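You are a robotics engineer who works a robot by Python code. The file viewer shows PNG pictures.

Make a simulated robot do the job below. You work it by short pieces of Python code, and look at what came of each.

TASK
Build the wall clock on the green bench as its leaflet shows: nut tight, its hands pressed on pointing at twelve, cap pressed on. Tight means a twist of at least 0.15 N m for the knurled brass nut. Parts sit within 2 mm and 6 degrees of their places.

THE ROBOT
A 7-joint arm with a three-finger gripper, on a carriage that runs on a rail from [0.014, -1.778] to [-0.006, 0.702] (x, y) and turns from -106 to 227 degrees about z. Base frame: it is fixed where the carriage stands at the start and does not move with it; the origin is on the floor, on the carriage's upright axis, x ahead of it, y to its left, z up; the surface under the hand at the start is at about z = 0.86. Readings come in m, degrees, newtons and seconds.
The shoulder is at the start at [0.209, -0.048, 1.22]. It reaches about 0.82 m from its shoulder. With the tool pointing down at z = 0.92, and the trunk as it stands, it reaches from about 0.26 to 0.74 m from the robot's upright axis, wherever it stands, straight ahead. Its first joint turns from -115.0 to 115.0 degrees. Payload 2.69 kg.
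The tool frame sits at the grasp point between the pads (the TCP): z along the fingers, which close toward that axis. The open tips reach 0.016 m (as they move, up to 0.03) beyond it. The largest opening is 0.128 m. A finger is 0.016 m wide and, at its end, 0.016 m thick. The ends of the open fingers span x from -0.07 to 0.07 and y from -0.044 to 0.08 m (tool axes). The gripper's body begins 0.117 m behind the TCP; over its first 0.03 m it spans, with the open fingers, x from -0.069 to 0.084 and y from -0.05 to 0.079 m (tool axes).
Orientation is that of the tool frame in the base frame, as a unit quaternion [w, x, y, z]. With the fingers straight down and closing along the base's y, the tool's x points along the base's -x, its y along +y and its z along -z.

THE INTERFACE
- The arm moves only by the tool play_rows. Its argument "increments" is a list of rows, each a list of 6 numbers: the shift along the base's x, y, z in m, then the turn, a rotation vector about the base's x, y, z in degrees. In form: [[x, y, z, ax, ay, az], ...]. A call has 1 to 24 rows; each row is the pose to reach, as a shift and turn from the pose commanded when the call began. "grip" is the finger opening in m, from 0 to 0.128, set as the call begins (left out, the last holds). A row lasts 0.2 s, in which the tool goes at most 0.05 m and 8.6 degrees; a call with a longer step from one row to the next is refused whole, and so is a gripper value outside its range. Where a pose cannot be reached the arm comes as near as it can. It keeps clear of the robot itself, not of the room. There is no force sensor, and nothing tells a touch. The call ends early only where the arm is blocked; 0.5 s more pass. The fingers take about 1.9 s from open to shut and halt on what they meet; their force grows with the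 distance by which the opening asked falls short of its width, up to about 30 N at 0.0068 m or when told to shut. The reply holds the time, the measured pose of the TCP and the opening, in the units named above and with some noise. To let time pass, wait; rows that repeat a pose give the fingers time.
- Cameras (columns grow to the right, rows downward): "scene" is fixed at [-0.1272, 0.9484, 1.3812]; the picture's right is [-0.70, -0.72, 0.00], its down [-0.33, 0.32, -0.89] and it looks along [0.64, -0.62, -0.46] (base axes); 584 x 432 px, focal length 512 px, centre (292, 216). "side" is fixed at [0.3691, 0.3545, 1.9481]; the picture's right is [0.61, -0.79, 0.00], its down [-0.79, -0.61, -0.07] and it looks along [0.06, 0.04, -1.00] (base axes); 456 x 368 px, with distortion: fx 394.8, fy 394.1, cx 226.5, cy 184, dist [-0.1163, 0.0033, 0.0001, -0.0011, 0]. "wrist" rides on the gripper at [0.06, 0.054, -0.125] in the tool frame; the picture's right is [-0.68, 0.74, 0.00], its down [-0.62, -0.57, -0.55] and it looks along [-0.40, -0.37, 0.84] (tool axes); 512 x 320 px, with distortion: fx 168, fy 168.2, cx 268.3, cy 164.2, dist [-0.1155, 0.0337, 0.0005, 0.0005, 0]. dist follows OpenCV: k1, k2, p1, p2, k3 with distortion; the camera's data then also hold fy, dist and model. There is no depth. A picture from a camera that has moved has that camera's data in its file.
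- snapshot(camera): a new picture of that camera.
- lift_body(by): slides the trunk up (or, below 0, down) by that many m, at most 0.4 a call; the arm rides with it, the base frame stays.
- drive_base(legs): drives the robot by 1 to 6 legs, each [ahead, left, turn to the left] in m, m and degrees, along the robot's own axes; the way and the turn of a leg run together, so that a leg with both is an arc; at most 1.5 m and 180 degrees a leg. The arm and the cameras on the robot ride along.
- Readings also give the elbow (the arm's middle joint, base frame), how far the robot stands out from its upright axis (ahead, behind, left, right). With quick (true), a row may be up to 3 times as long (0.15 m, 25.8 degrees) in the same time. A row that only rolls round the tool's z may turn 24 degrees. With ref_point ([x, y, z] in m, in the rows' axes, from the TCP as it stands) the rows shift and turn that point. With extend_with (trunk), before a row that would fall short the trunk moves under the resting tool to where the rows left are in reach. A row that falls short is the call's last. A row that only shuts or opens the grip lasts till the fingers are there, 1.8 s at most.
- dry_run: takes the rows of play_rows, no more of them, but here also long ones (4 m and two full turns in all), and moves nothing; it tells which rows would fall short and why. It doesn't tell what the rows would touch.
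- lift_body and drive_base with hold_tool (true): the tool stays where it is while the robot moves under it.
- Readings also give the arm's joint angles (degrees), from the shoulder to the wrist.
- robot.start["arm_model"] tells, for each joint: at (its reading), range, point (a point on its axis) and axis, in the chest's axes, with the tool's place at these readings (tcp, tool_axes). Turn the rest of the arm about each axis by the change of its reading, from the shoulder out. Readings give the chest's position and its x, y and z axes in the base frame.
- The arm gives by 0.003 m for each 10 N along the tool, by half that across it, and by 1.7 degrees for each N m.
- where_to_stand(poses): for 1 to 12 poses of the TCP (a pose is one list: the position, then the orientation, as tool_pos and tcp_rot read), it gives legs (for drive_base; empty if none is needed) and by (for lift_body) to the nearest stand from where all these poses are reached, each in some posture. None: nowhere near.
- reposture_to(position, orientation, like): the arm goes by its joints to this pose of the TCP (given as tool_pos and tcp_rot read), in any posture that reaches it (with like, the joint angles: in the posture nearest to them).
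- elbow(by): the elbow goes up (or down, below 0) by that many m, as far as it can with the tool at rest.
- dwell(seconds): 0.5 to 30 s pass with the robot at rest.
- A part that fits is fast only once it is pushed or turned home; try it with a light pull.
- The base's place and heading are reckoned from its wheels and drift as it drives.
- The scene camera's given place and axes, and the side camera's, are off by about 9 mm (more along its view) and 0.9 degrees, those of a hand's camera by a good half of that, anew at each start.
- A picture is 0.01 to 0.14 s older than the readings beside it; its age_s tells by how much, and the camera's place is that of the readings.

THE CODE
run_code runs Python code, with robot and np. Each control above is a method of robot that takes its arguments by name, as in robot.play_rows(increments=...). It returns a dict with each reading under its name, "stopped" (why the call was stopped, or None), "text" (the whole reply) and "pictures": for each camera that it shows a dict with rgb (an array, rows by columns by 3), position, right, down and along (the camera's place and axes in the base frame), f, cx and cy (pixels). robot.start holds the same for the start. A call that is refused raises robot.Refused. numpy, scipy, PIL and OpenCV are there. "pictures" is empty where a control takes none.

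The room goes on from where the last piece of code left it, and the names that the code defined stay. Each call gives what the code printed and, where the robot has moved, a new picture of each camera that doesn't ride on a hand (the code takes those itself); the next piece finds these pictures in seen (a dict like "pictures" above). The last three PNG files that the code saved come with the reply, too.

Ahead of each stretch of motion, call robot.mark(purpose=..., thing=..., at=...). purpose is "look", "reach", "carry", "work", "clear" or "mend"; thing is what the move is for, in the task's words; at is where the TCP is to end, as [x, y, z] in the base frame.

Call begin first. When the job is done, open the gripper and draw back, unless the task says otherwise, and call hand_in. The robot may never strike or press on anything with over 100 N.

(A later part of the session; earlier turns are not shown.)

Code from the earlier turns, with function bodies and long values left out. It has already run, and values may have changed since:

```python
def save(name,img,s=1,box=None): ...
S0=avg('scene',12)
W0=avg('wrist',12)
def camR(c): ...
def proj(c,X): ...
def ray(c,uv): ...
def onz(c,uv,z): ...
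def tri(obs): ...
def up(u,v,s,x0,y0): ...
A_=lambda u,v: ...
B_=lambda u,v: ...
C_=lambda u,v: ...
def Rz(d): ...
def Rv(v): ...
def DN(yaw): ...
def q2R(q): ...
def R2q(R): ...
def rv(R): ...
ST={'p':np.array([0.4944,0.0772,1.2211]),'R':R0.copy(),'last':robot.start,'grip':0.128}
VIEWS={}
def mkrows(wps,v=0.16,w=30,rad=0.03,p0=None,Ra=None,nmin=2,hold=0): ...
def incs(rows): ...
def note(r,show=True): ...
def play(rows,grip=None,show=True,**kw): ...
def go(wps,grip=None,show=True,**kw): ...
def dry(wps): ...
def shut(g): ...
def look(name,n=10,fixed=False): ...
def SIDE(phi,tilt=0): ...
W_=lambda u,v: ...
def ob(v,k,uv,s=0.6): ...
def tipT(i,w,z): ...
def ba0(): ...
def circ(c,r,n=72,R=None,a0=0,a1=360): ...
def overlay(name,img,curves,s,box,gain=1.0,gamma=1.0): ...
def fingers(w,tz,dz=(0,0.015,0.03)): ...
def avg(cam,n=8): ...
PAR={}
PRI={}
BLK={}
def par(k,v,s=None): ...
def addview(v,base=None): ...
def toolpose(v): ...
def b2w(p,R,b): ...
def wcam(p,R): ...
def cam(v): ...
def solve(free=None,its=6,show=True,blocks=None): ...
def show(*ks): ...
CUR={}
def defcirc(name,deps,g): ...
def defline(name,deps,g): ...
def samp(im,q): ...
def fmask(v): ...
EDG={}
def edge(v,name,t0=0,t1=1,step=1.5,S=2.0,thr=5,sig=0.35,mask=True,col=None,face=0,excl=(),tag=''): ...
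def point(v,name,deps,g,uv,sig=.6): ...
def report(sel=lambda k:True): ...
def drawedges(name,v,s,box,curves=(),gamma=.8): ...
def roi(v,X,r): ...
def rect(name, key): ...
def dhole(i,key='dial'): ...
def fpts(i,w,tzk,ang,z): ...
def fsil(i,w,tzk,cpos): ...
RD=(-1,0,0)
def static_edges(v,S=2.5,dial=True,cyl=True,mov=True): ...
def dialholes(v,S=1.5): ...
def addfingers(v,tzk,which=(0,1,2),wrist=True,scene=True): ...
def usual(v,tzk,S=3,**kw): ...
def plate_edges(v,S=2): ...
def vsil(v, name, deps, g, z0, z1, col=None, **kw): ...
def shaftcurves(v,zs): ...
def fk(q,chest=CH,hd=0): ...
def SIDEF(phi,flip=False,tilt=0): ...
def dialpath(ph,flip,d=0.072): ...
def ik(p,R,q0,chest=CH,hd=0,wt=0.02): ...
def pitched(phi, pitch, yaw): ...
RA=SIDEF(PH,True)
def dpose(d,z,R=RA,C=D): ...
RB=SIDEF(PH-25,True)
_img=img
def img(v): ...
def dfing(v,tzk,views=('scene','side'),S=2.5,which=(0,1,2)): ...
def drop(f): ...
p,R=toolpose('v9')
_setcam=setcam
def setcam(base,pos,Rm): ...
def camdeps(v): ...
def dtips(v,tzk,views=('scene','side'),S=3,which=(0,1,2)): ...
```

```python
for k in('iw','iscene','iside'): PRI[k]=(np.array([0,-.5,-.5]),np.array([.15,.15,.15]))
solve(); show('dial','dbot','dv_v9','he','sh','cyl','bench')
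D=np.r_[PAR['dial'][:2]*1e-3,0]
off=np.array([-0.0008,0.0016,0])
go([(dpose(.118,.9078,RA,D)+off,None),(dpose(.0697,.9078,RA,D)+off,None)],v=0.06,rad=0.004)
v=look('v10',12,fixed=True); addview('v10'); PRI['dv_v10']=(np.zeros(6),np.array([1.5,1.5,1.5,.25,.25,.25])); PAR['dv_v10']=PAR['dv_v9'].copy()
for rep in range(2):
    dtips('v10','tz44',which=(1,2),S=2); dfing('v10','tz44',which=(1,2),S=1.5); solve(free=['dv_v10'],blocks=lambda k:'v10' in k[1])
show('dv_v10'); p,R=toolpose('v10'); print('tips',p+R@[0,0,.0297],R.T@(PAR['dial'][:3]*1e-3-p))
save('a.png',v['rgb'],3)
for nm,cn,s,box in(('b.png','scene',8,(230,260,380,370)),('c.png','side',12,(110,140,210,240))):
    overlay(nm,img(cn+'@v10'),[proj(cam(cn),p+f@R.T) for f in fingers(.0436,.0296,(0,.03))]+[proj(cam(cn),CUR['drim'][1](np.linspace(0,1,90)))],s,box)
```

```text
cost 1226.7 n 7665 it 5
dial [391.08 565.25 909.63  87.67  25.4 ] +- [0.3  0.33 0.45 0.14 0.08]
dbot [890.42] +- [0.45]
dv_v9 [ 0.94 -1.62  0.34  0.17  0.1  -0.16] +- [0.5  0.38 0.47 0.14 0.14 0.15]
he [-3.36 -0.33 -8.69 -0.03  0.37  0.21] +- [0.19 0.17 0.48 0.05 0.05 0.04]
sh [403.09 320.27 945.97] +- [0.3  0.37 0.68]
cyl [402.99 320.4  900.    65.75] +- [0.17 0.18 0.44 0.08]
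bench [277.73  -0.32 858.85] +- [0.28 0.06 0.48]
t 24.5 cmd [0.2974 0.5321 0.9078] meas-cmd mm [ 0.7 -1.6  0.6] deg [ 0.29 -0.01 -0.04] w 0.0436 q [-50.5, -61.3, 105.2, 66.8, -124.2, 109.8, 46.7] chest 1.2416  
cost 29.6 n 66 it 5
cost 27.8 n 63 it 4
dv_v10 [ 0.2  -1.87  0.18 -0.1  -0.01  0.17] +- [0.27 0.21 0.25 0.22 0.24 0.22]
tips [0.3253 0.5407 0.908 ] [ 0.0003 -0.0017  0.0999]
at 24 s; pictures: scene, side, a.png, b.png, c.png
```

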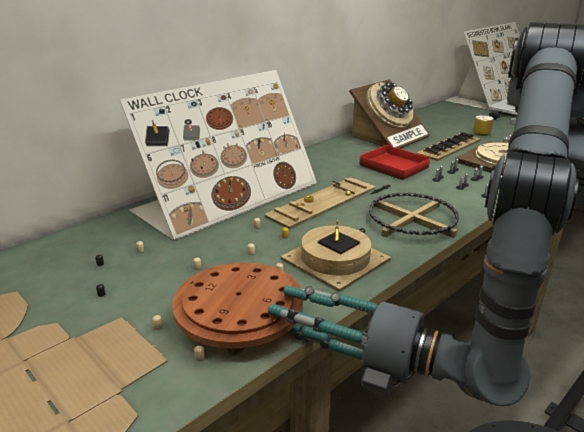

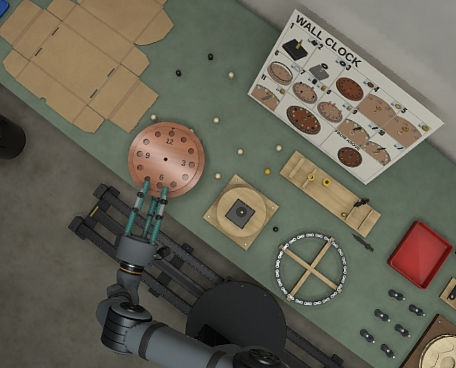

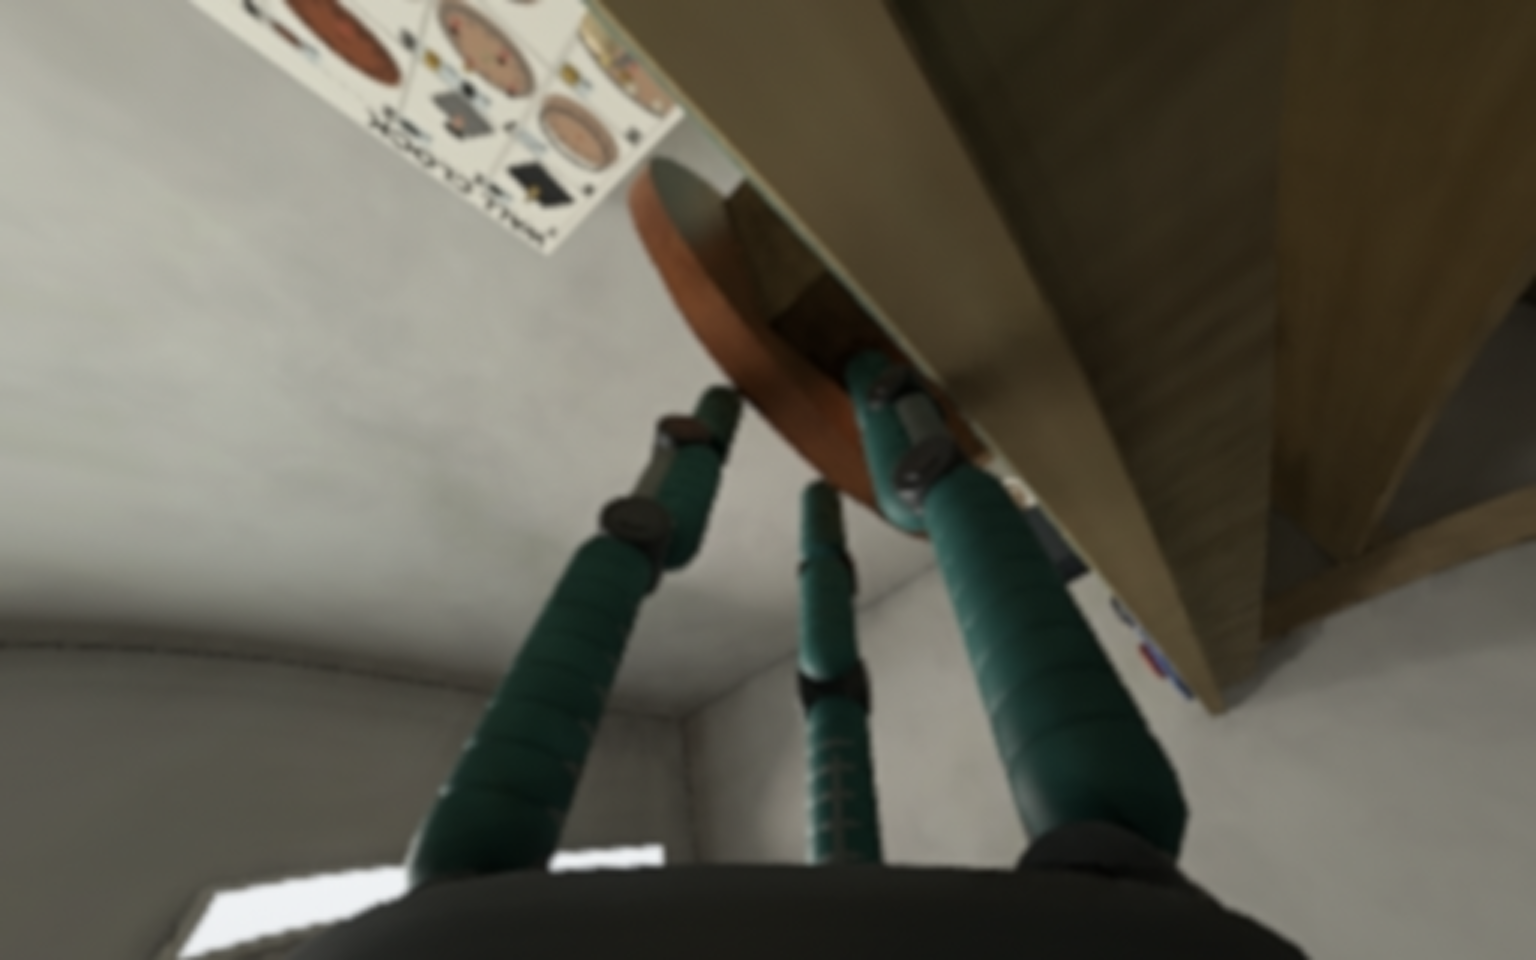

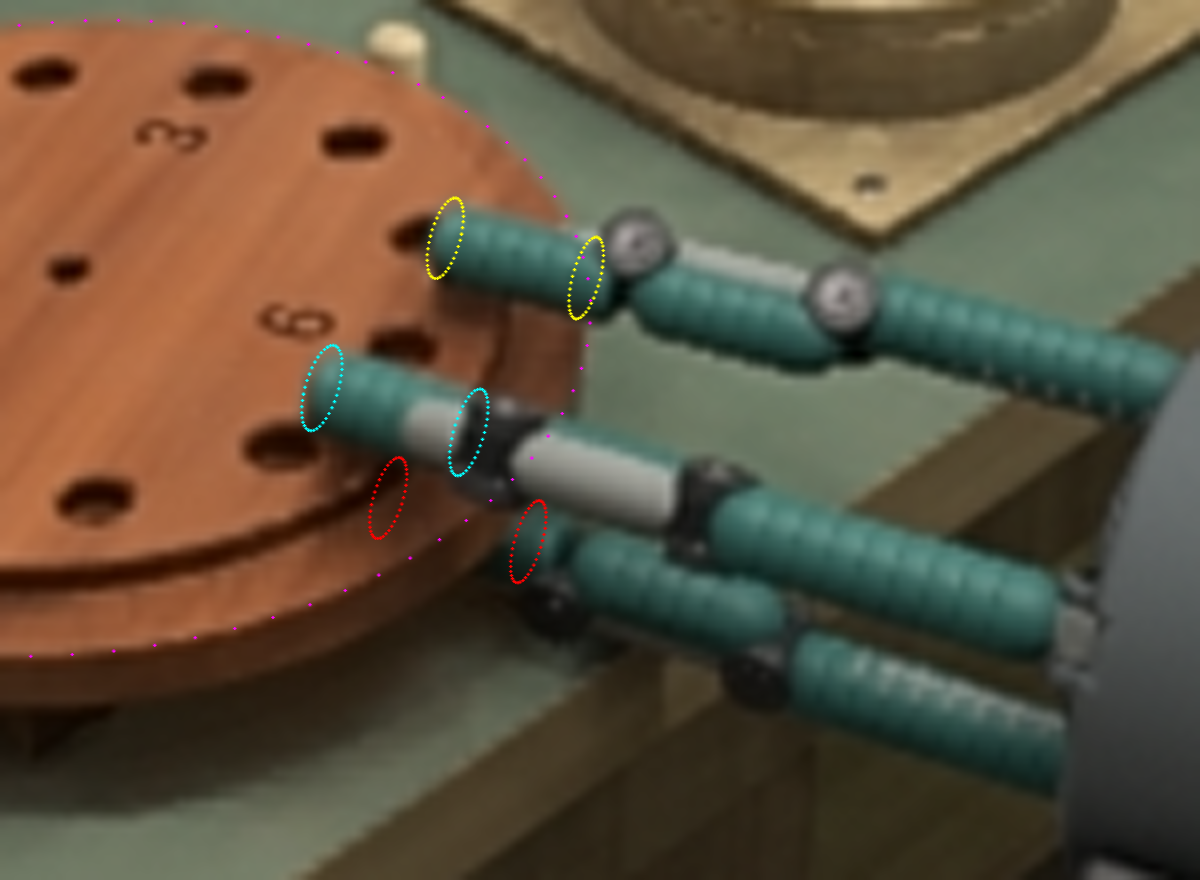

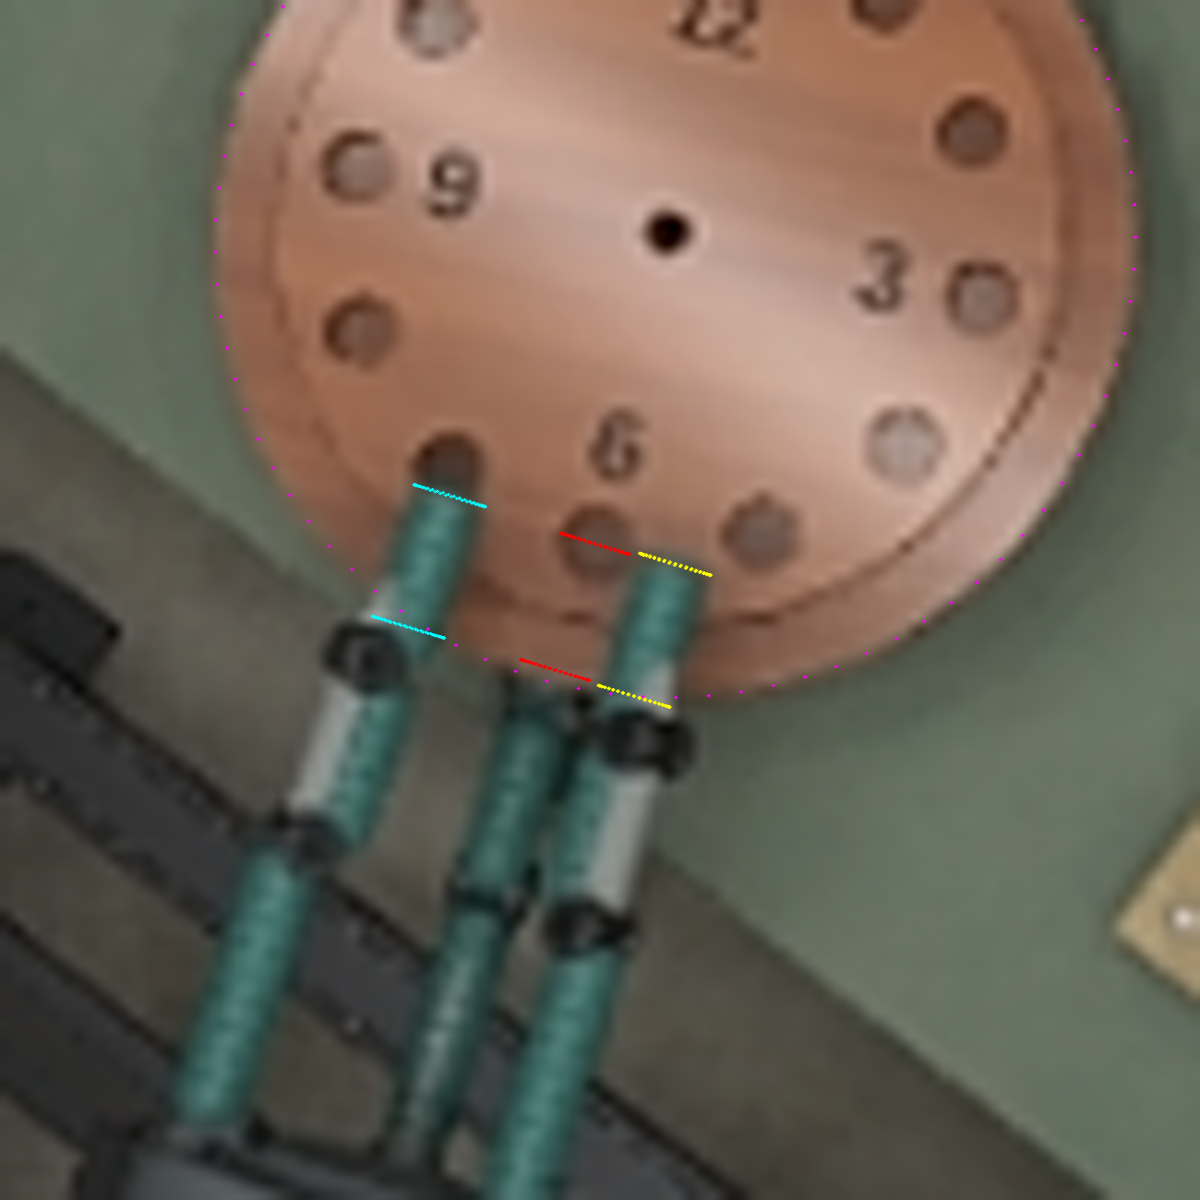

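```python
DS=dict(rf=PAR['dial'][3],rr=PAR['drim'][1],zr=PAR['drim'][0]-PAR['dial'][2],zb=PAR['dbot'][0]-PAR['dial'][2],rh=PAR['dh'][0],hr=PAR['dh'][1],cr=PAR['dh'][2]); print(DS)
def dframe(k): d=PAR[k]; return d[:3],Rv([d[3],d[4],0])@Rz(d[5])
def defdial(k,init):
    par(k,init)
    def c(loc,r):
        def g(): o,R=dframe(k); return (*(o+R@loc),r,R)
        return g
    for i in range(12): a=np.radians(-30*i); defcirc(k+'h%d'%i,[k],c(np.array([DS['rh']*np.cos(a),DS['rh']*np.sin(a),0]),DS['hr']))
    defcirc(k+'hc',[k],c(np.zeros(3),DS['cr'])); defcirc(k+'face',[k],c(np.zeros(3),DS['rf'])); defcirc(k+'rim',[k],c(np.array([0,0,DS['zr']]),DS['rr'])); defcirc(k+'bot',[k],c(np.array([0,0,DS['zb']]),DS['rr']))
def dialfit(k,v,Ss=(3,2,1.5),cams=('scene','side'),centre=True):
    for S in Ss:
        for cn in cams:
            vv=cn+'@'+v
            for i in list(range(12))+(['c'] if centre else []): edge(vv,k+'h%s'%i,col=(1,.7,.5),S=min(S,3),step=1.5)
            edge(vv,k+'rim',col=(-1,.2,.2),S=S,step=2)
            if cn=='scene': edge(vv,k+'face',col=RD,face=-.8,S=S,thr=15)
        solve(free=[k],blocks=lambda b:len(b)>2 and b[2].startswith(k),show=S==Ss[-1])
    show(k)
def dialshow(k,v,names=('b.png','c.png')):
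    for nm,cn,s,r in zip(names,('scene','side'),(7,10),(80,62)):
        drawedges(nm,cn+'@'+v,s,roi(cn,PAR[k][:3]*1e-3,r),[k+'rim',k+'hc'])
shut(0.0)
v=look('v11',6,fixed=True); addview('v11')
defdial('dA',[*PAR['dial'][:3],0,0,PAR['dial'][4]]); dialfit('dA','v11')
robot.mark(purpose='carry',thing='dial',at=[float(x) for x in dpose(.07,.922,RB,S_ if 0 else np.array([.403,.3204,0]))])
go([(ST['p']+[0,0,0.02],None)],v=0.04)
v=look('v12',12,fixed=True); addview('v12')
defdial('dB',PAR['dA']+[0,0,18,0,0,0]); dialfit('dB','v12',Ss=(5,4,3,2,1.5)); dialshow('dB','v12'); save('a.png',v['rgb'],3)
```

```text
{'rf': np.float64(87.67402051520747), 'rr': np.float64(102.9134048513156), 'zr': np.float64(-7.407020338542566), 'zb': np.float64(-19.214730075700118), 'rh': np.float64(70.91031441667417), 'hr': np.float64(7.192854558326169), 'cr': np.float64(4.153587428675024)}
t 25.4 cmd [0.2974 0.5321 0.9078] meas-cmd mm [ 0.6 -2.1  0.1] deg [-0.02  0.11  0.12] w 0.0317 q [-50.4, -61.5, 105.0, 67.1, -123.9, 109.5, 46.9] chest 1.2416  
cost 155.0 n 659 it 2
dA [391.03 565.43 910.11  -0.02   0.21  25.26] +- [0.12 0.1  0.12 0.08 0.08 0.08]
t 27.0 cmd [0.2974 0.5321 0.9278] meas-cmd mm [ 1.2 -0.1 -1.2] deg [0.03 0.18 0.05] w 0.0317 q [-48.3, -63.8, 100.8, 71.6, -123.9, 109.7, 47.1] chest 1.2416  
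cost 156.3 n 669 it 3
dB [391.6  567.03 929.97   0.14   0.16  25.39] +- [0.12 0.09 0.11 0.08 0.08 0.08]
at 27 s; pictures: scene, side, b.png, c.png, a.png
```

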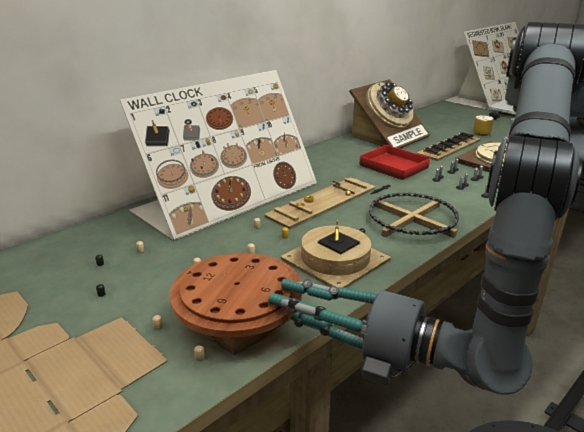

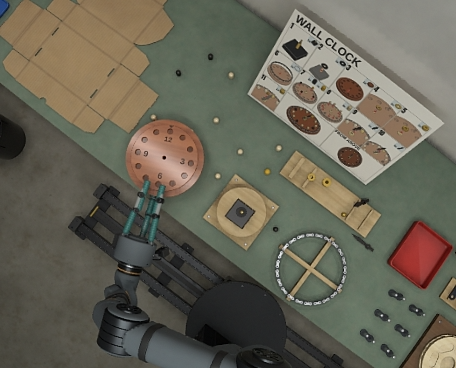

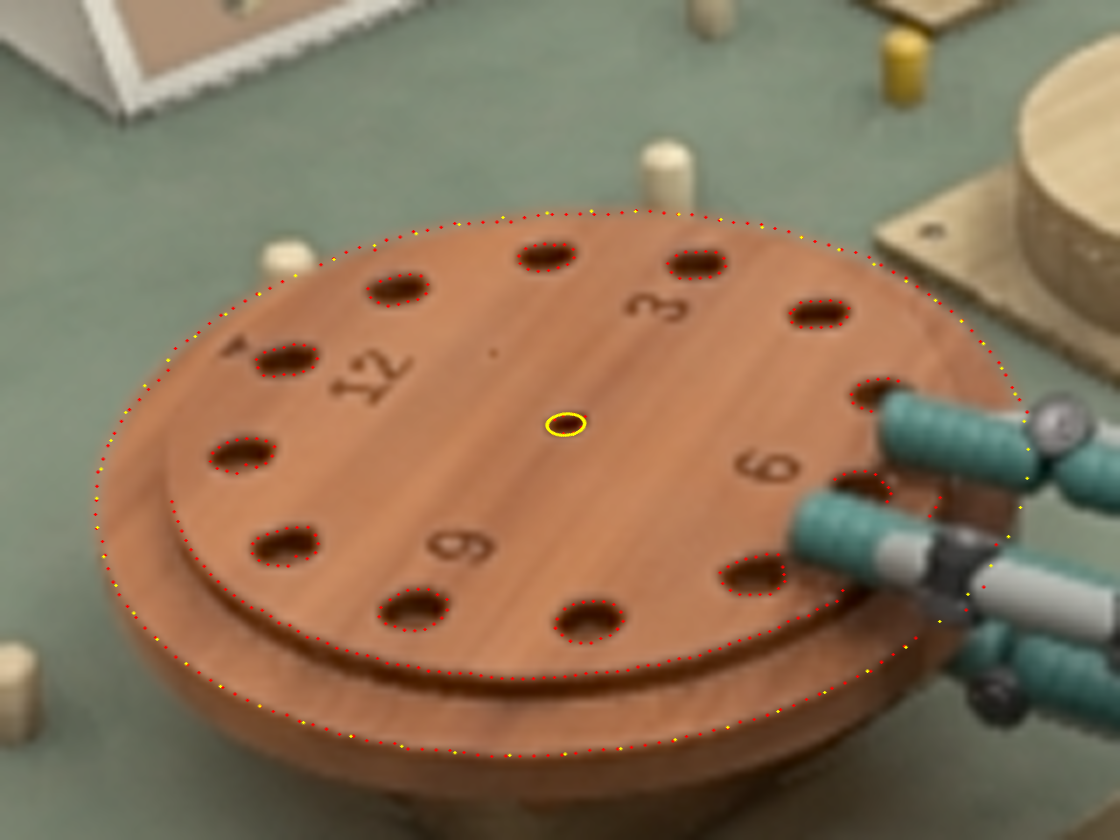

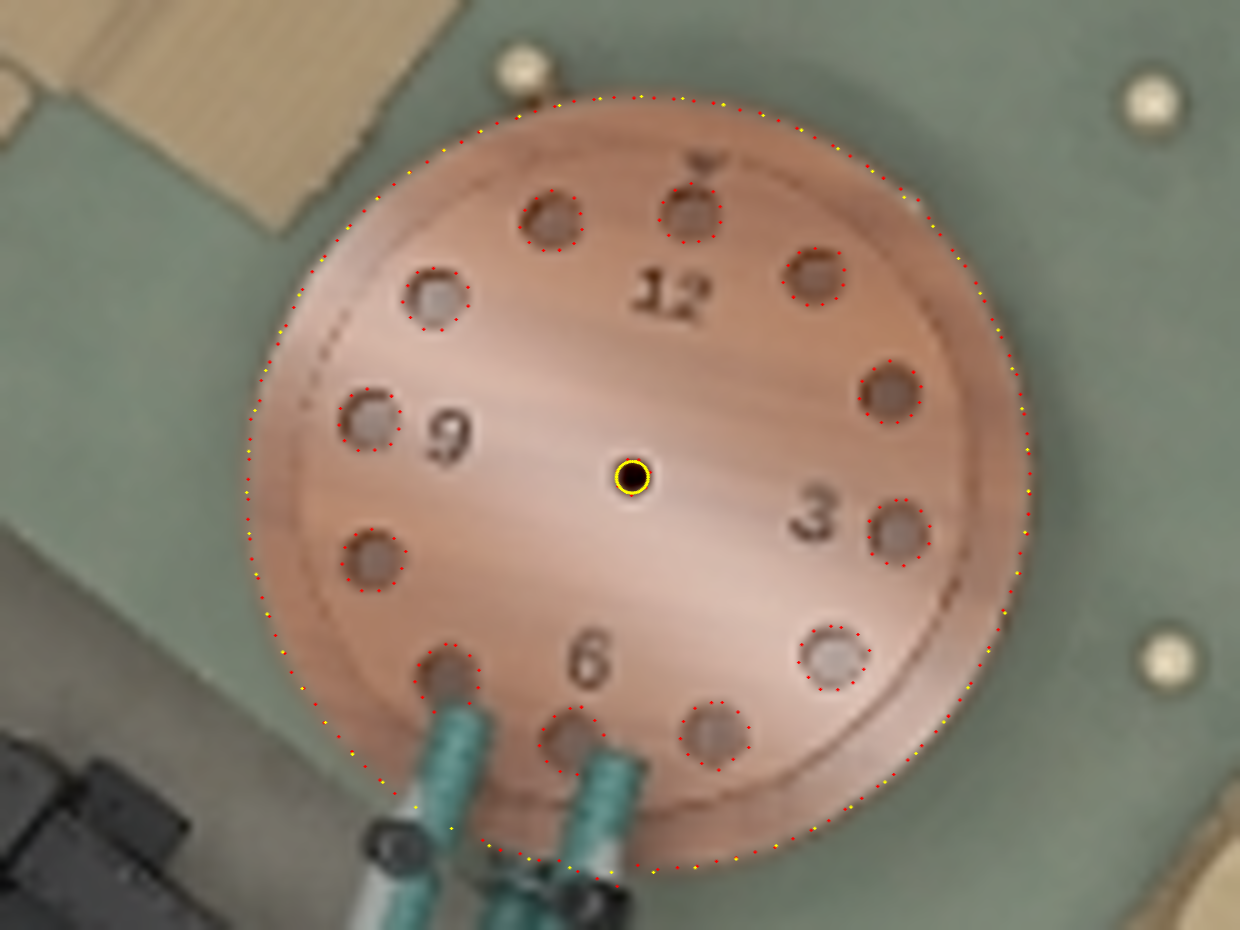

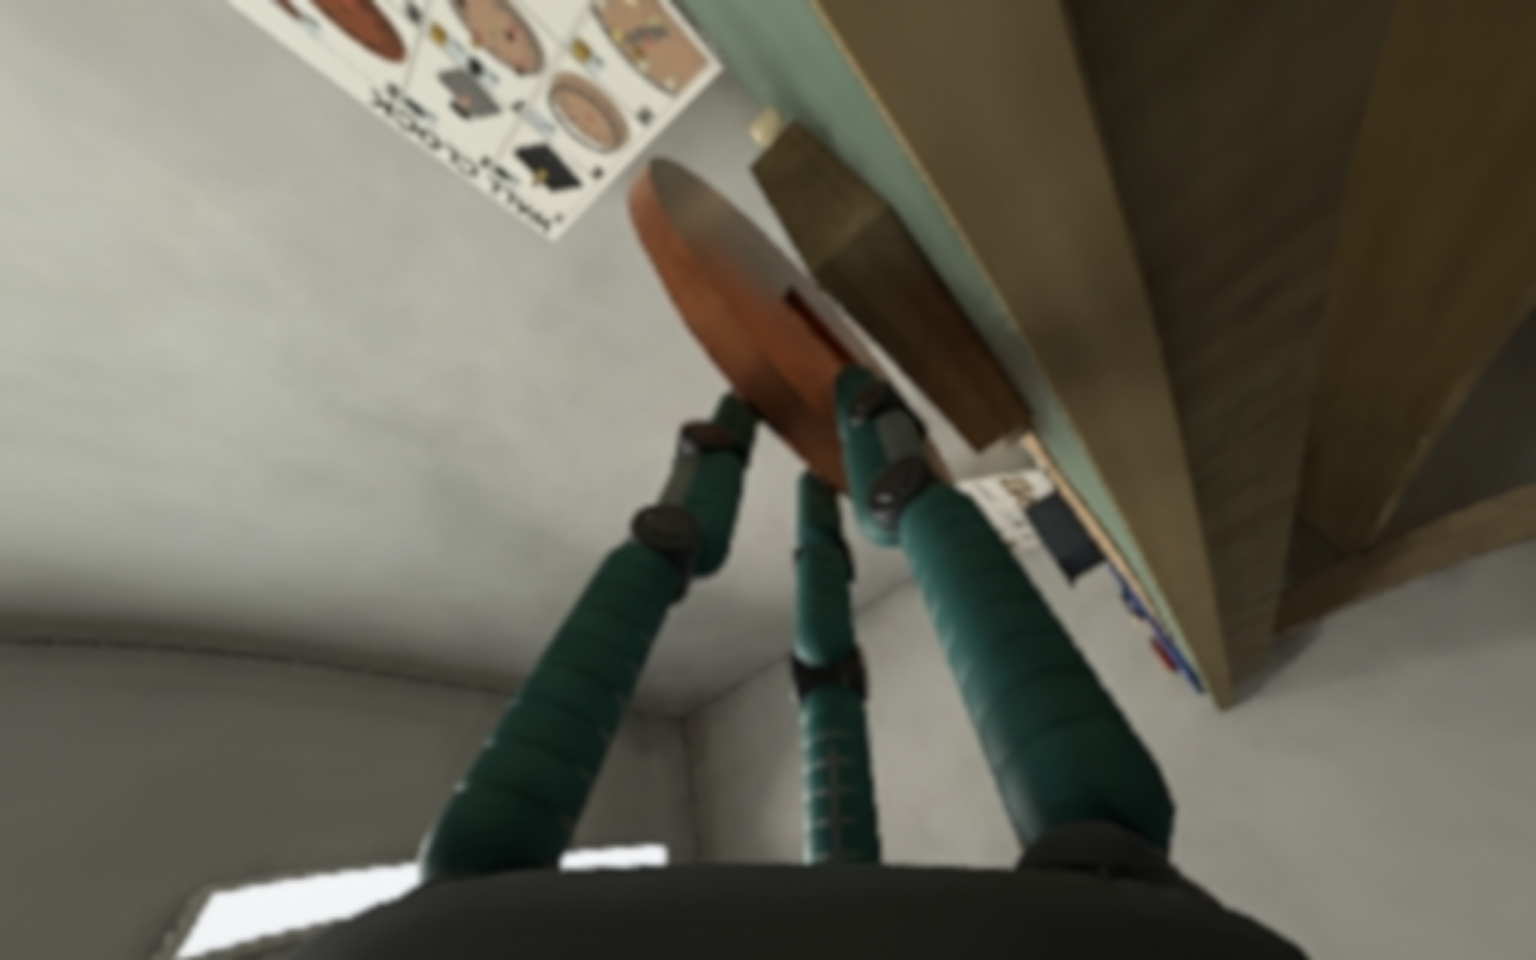

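```python
def dtarget(k,xyz,yaw,tilt=(0,0)):
    o,R=dframe(k); Q=Rv([*tilt,0])@Rz(yaw)@R.T
    return np.array(xyz)*1e-3+Q@(ST['p']-o*1e-3),Q@ST['R']
SH=np.array([403.0,320.35])
a=dtarget('dB',[395,520,975],21); b=dtarget('dB',[*SH,974],0.55); m=dtarget('dB',[399,420,978],11)
w=[(ST['p']+[0,0,.025],None),a,m,b]
print(dry(w))
go(w,v=0.11,w=15,rad=0.03)
v=look('v13',16,fixed=True); addview('v13')
defdial('dC',[*SH,974,0,0,.55]); dialfit('dC','v13',Ss=(4,3,2,1.5)); dialshow('dC','v13'); save('a.png',v['rgb'],3)
```

```text
every row is in reach
t 30.3 cmd [0.3028 0.3282 0.9717] meas-cmd mm [ 1.1 -2.1 -2.2] deg [ 0.08 -0.03 -0.36] w 0.0317 q [-37.6, -84.6, 90.2, 95.1, -86.5, 105.2, 60.9] chest 1.2416  
cost 171.8 n 582 it 3
dC [402.9  320.73 974.18  -0.13  -0.21   0.3 ] +- [0.12 0.12 0.11 0.09 0.09 0.1 ]
at 30 s; pictures: scene, side, b.png, c.png, a.png
```

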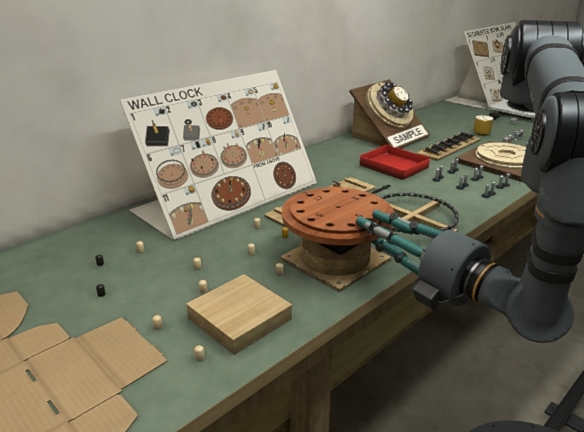

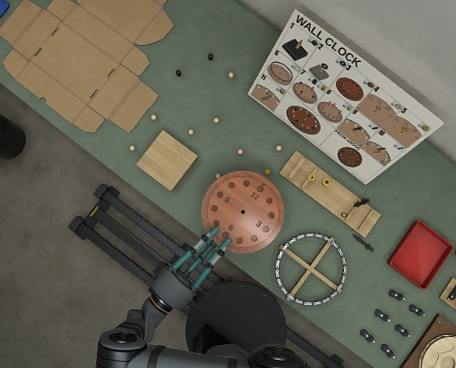

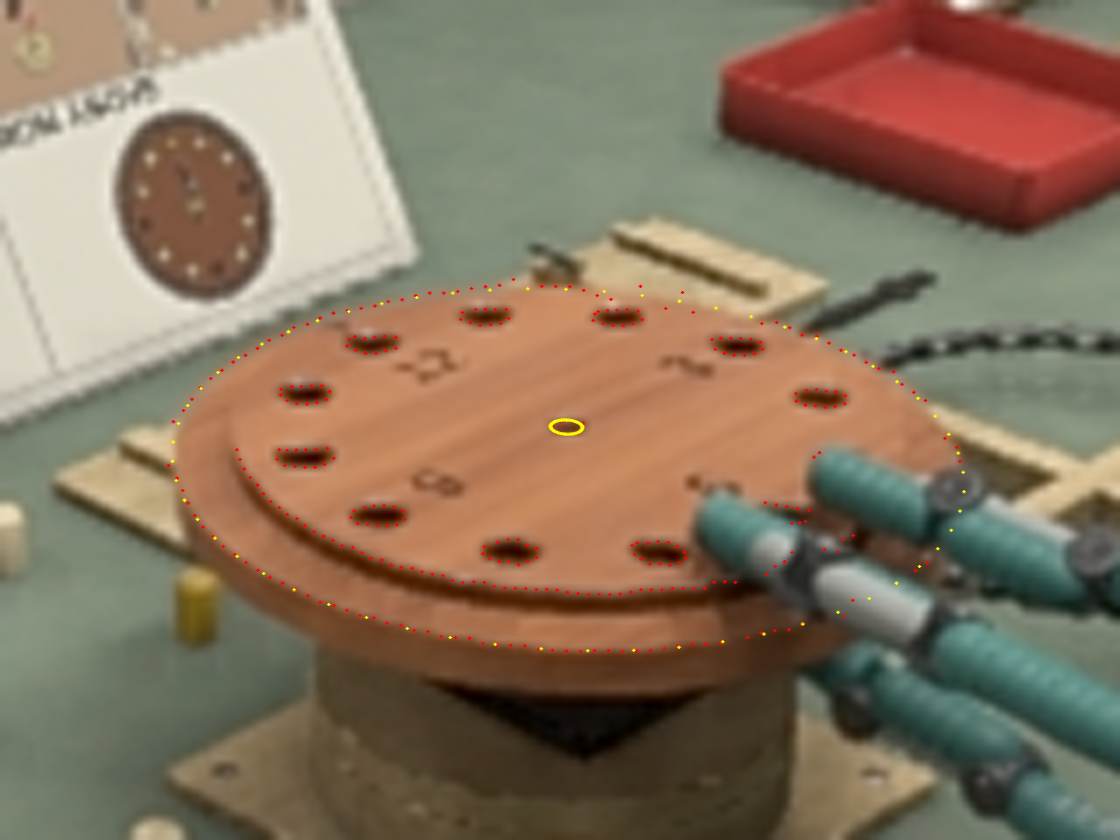

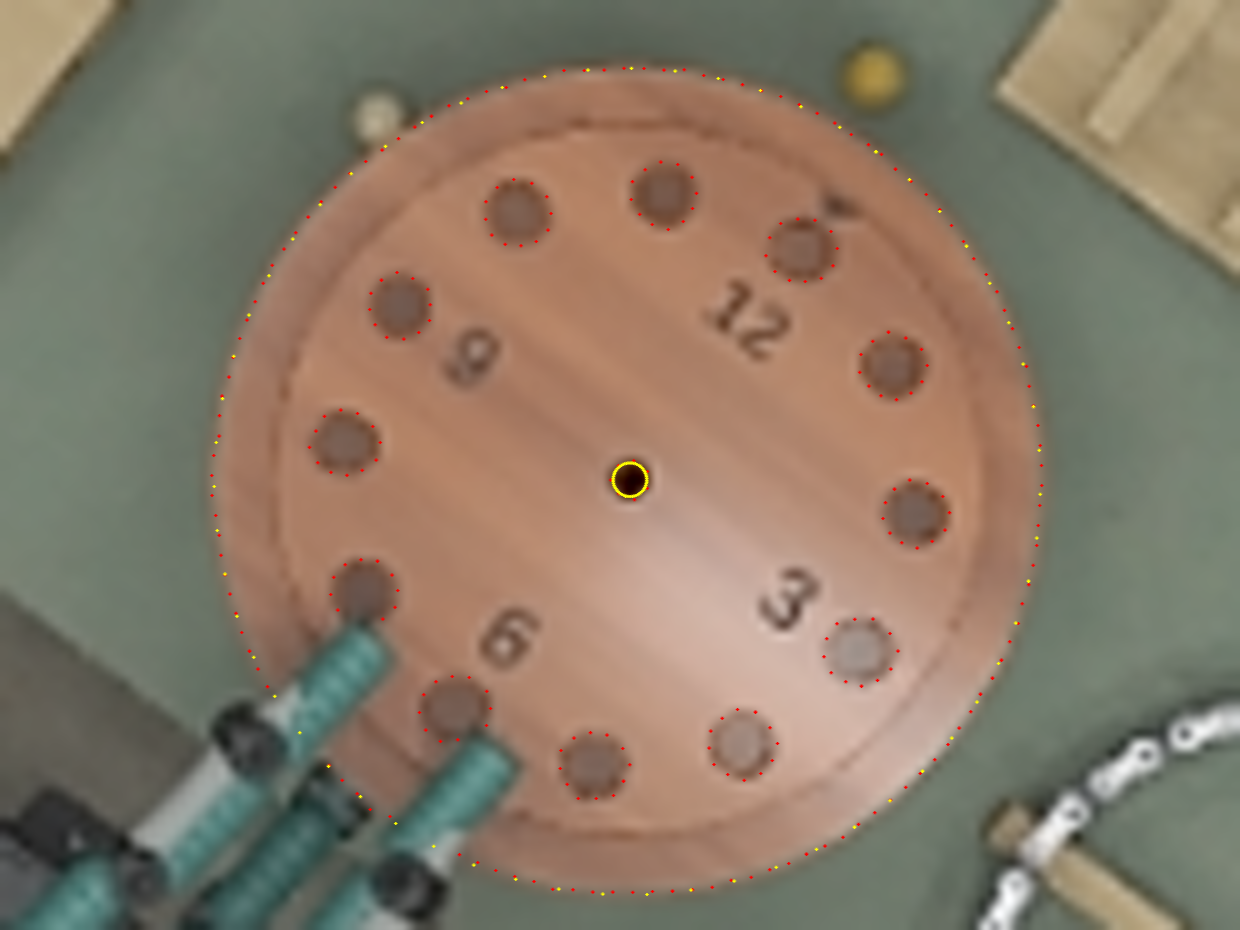

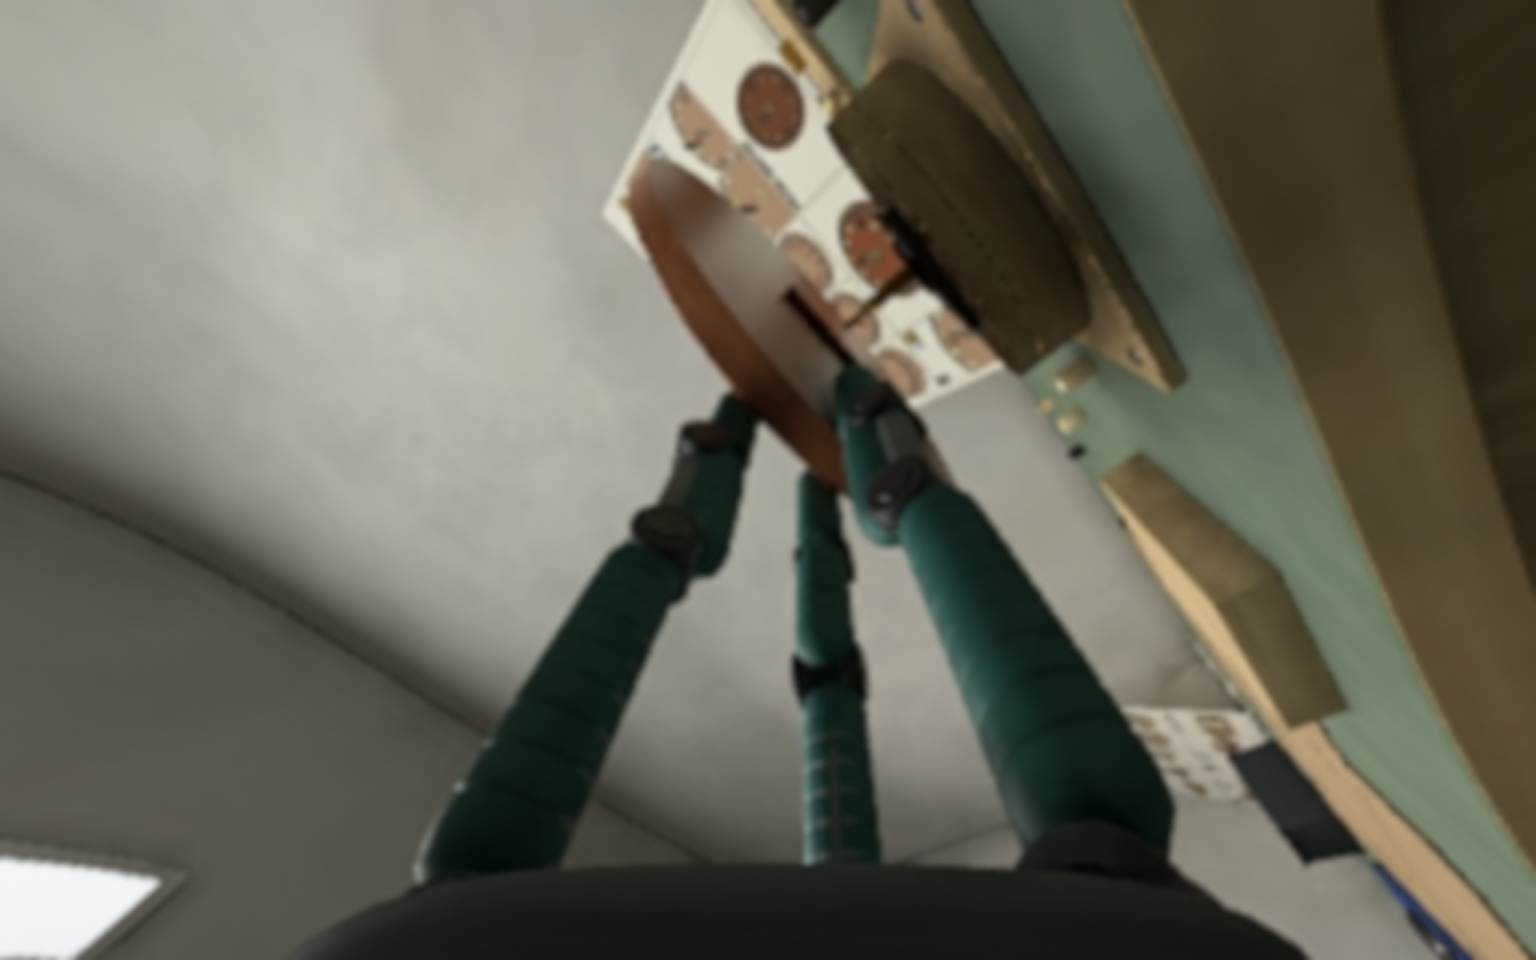

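```python
PRI['dv_v13']=(np.zeros(6),np.array([1.5,1.5,1.5,.25,.25,.25]))
for S in(3,2):
    dtips('v13','tz27',which=(1,2),S=2); dfing('v13','tz27',which=(1,2),S=1.5)
    edge('v13','dCbot',face=-.6,S=S,thr=6); edge('v13','dCrim',face=-.5,S=S,thr=10); edge('v13','plate1',.05,.95,S=S,thr=5)
    solve(free=['dv_v13'],blocks=lambda k:'v13' in k[1])
show('dv_v13')
o,R=dframe('dC'); c=cam('v13')
def lrect(x0,x1,y0,y1,z,n=30):
    t=np.linspace(0,1,n)[:,None]; C=np.array([[x0,y0,z],[x1,y0,z],[x1,y1,z],[x0,y1,z],[x0,y0,z]]); return np.vstack([C[i]*(1-t)+C[i+1]*t for i in range(4)])
overlay('a.png',img('v13'),[proj(c,(o+lrect(-36,24,-29.5,29.5,DS['zb'])@R.T)*1e-3),proj(c,CUR['dCbot'][1](np.linspace(0,1,90))),proj(c,(np.r_[SH,0]+lrect(-35,23.5,-29,29,903))*1e-3),proj(c,np.array([[*SH,z] for z in(906,920,930,946)])*1e-3)],12,(240,55,345,145),gamma=.55)
c=cam('v12'); o,R=dframe('dB'); save('b.png',(255*(img('v12')/255)**.55).astype(np.uint8),12,(240,55,345,145))
for uv in(W_(785,293),W_(793,288),W_(850,362)): print(dframe('dC')[1].T@(onz(cam('v13'),uv,(PAR['dC'][2]+DS['zb'])*1e-3)*1e3-dframe('dC')[0]))
```

```text
cost 104.5 n 273 it 5
cost 103.3 n 281 it 5
dv_v13 [ 1.31 -0.1  -1.13 -0.04 -0.67 -0.14] +- [0.23 0.21 0.09 0.07 0.14 0.15]
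[-10.7579 -29.7754 -19.2403]
[ 14.2933 -28.0248 -19.33  ]
[ -2.9686  13.2812 -19.1746]
at 30 s; pictures: a.png, b.png
```

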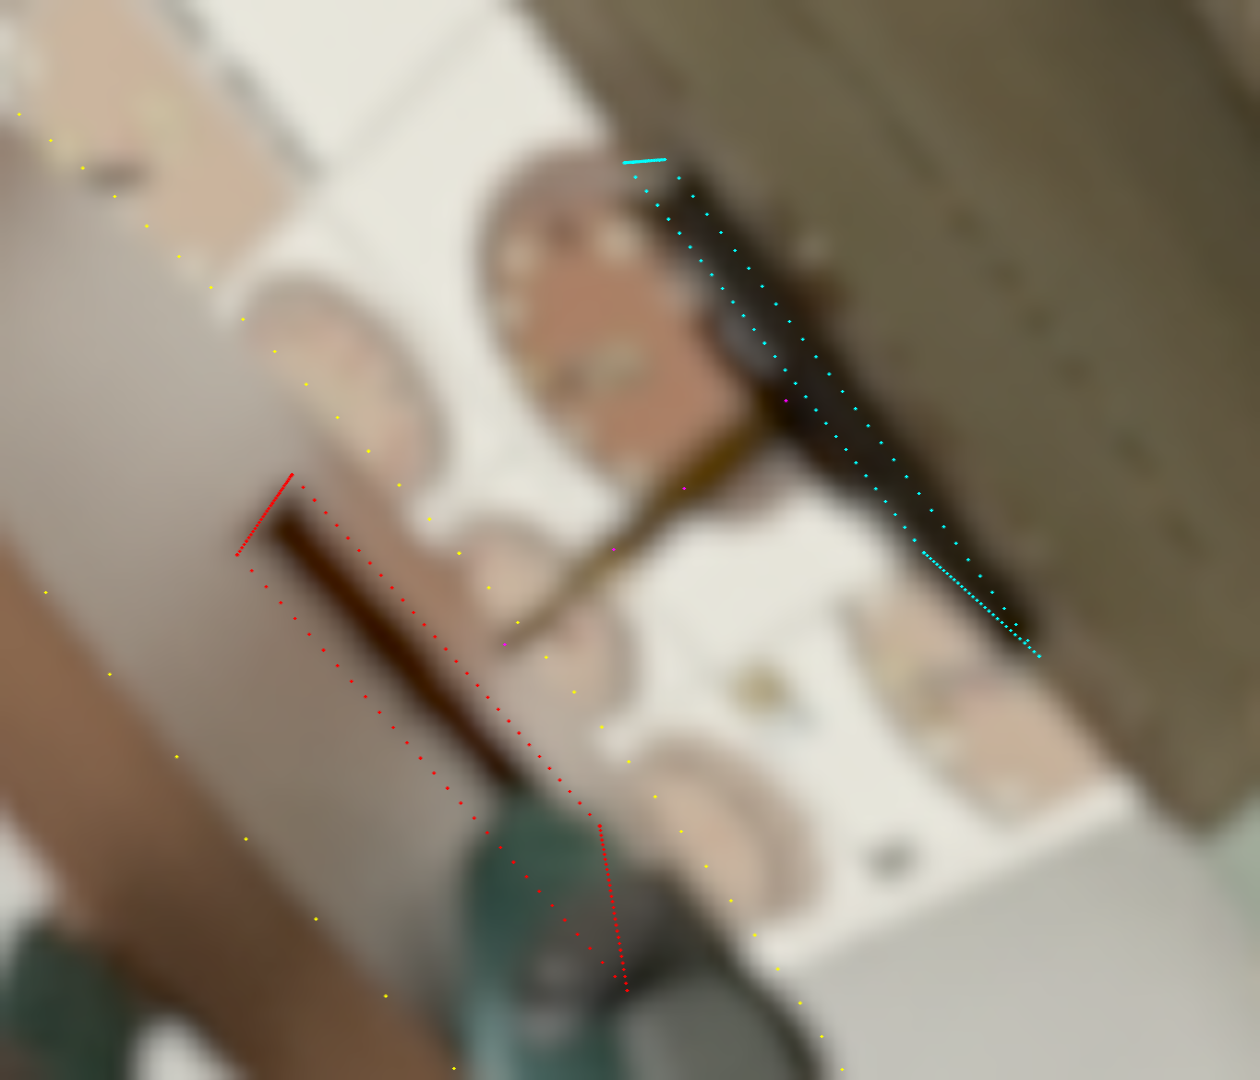

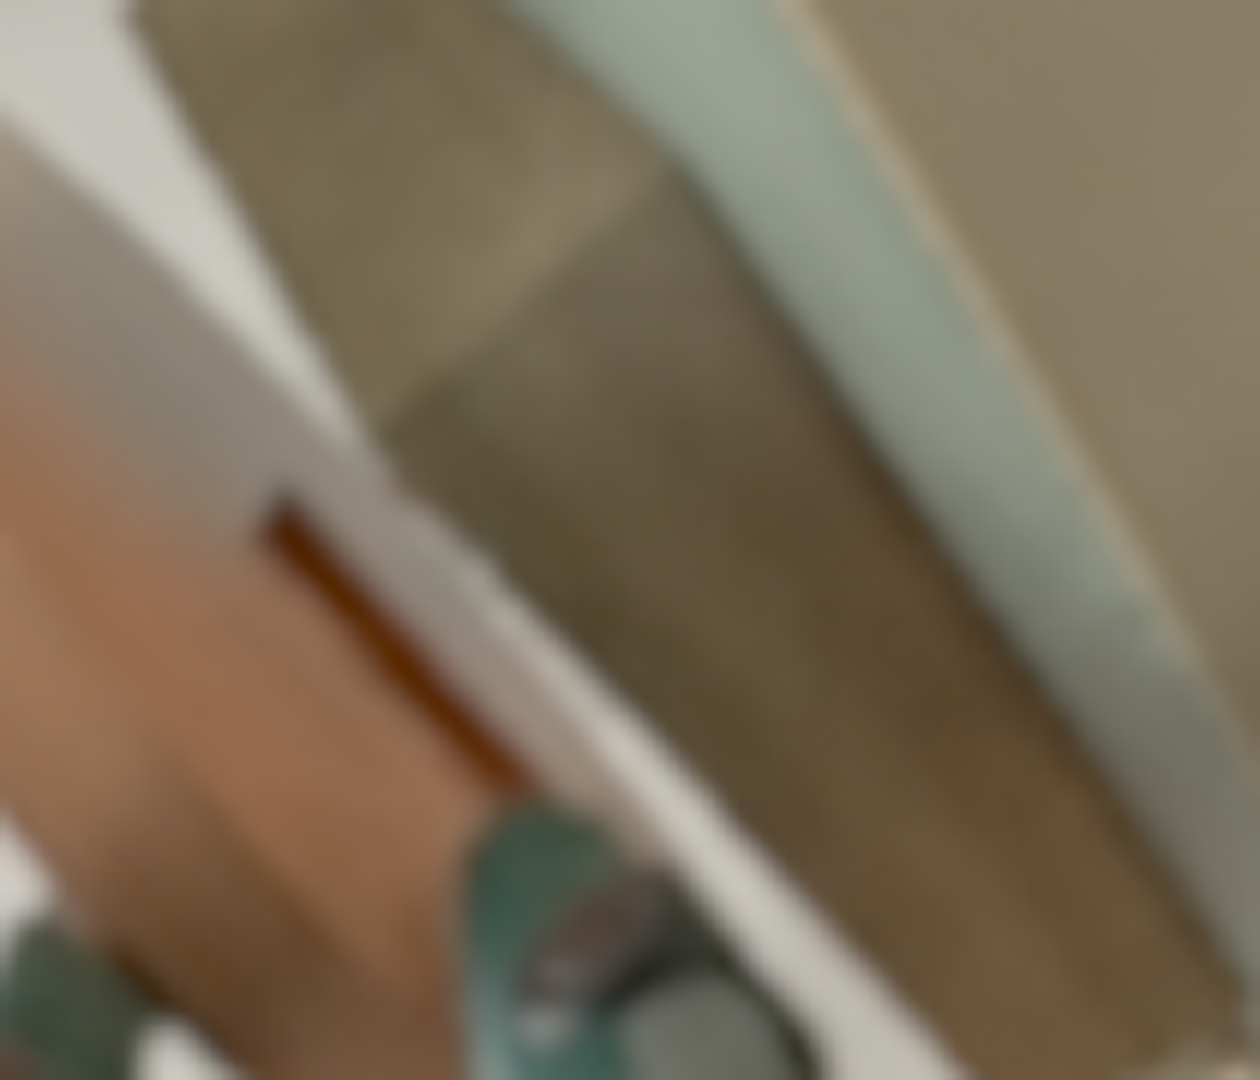

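```python
drop(lambda k:k[1]=='v13')
go([dtarget('dC',[*SH,953.5],0.55)],v=0.04)
v=look('v14',12,fixed=True); addview('v14')
defdial('dD',[*SH,953.5,0,0,.55]); dialfit('dD','v14',Ss=(3,2,1.5),centre=False)
save('a.png',(255*(img('v14')/255)**.6).astype(np.uint8),12,(240,55,345,145))
overlay('b.png',img('side@v14'),[proj(cam('side'),CUR['dDhc'][1](np.linspace(0,1,24))),proj(cam('side'),np.r_[SH,946]*1e-3)],40,roi('side',np.r_[SH,950]*1e-3,10),gamma=.6)
```

```text
t 31.9 cmd [0.3029 0.3274 0.9514] meas-cmd mm [ 0.8 -0.3 -0.9] deg [-0.08  0.39  0.25] w 0.0317 q [-38.4, -84.2, 93.8, 92.0, -86.3, 104.2, 61.8] chest 1.2416  
cost 167.5 n 553 it 3
dD [402.83 320.98 953.14  -0.07   0.45   0.75] +- [0.12 0.13 0.12 0.09 0.1  0.1 ]
at 32 s; pictures: scene, side, a.png, b.png
```

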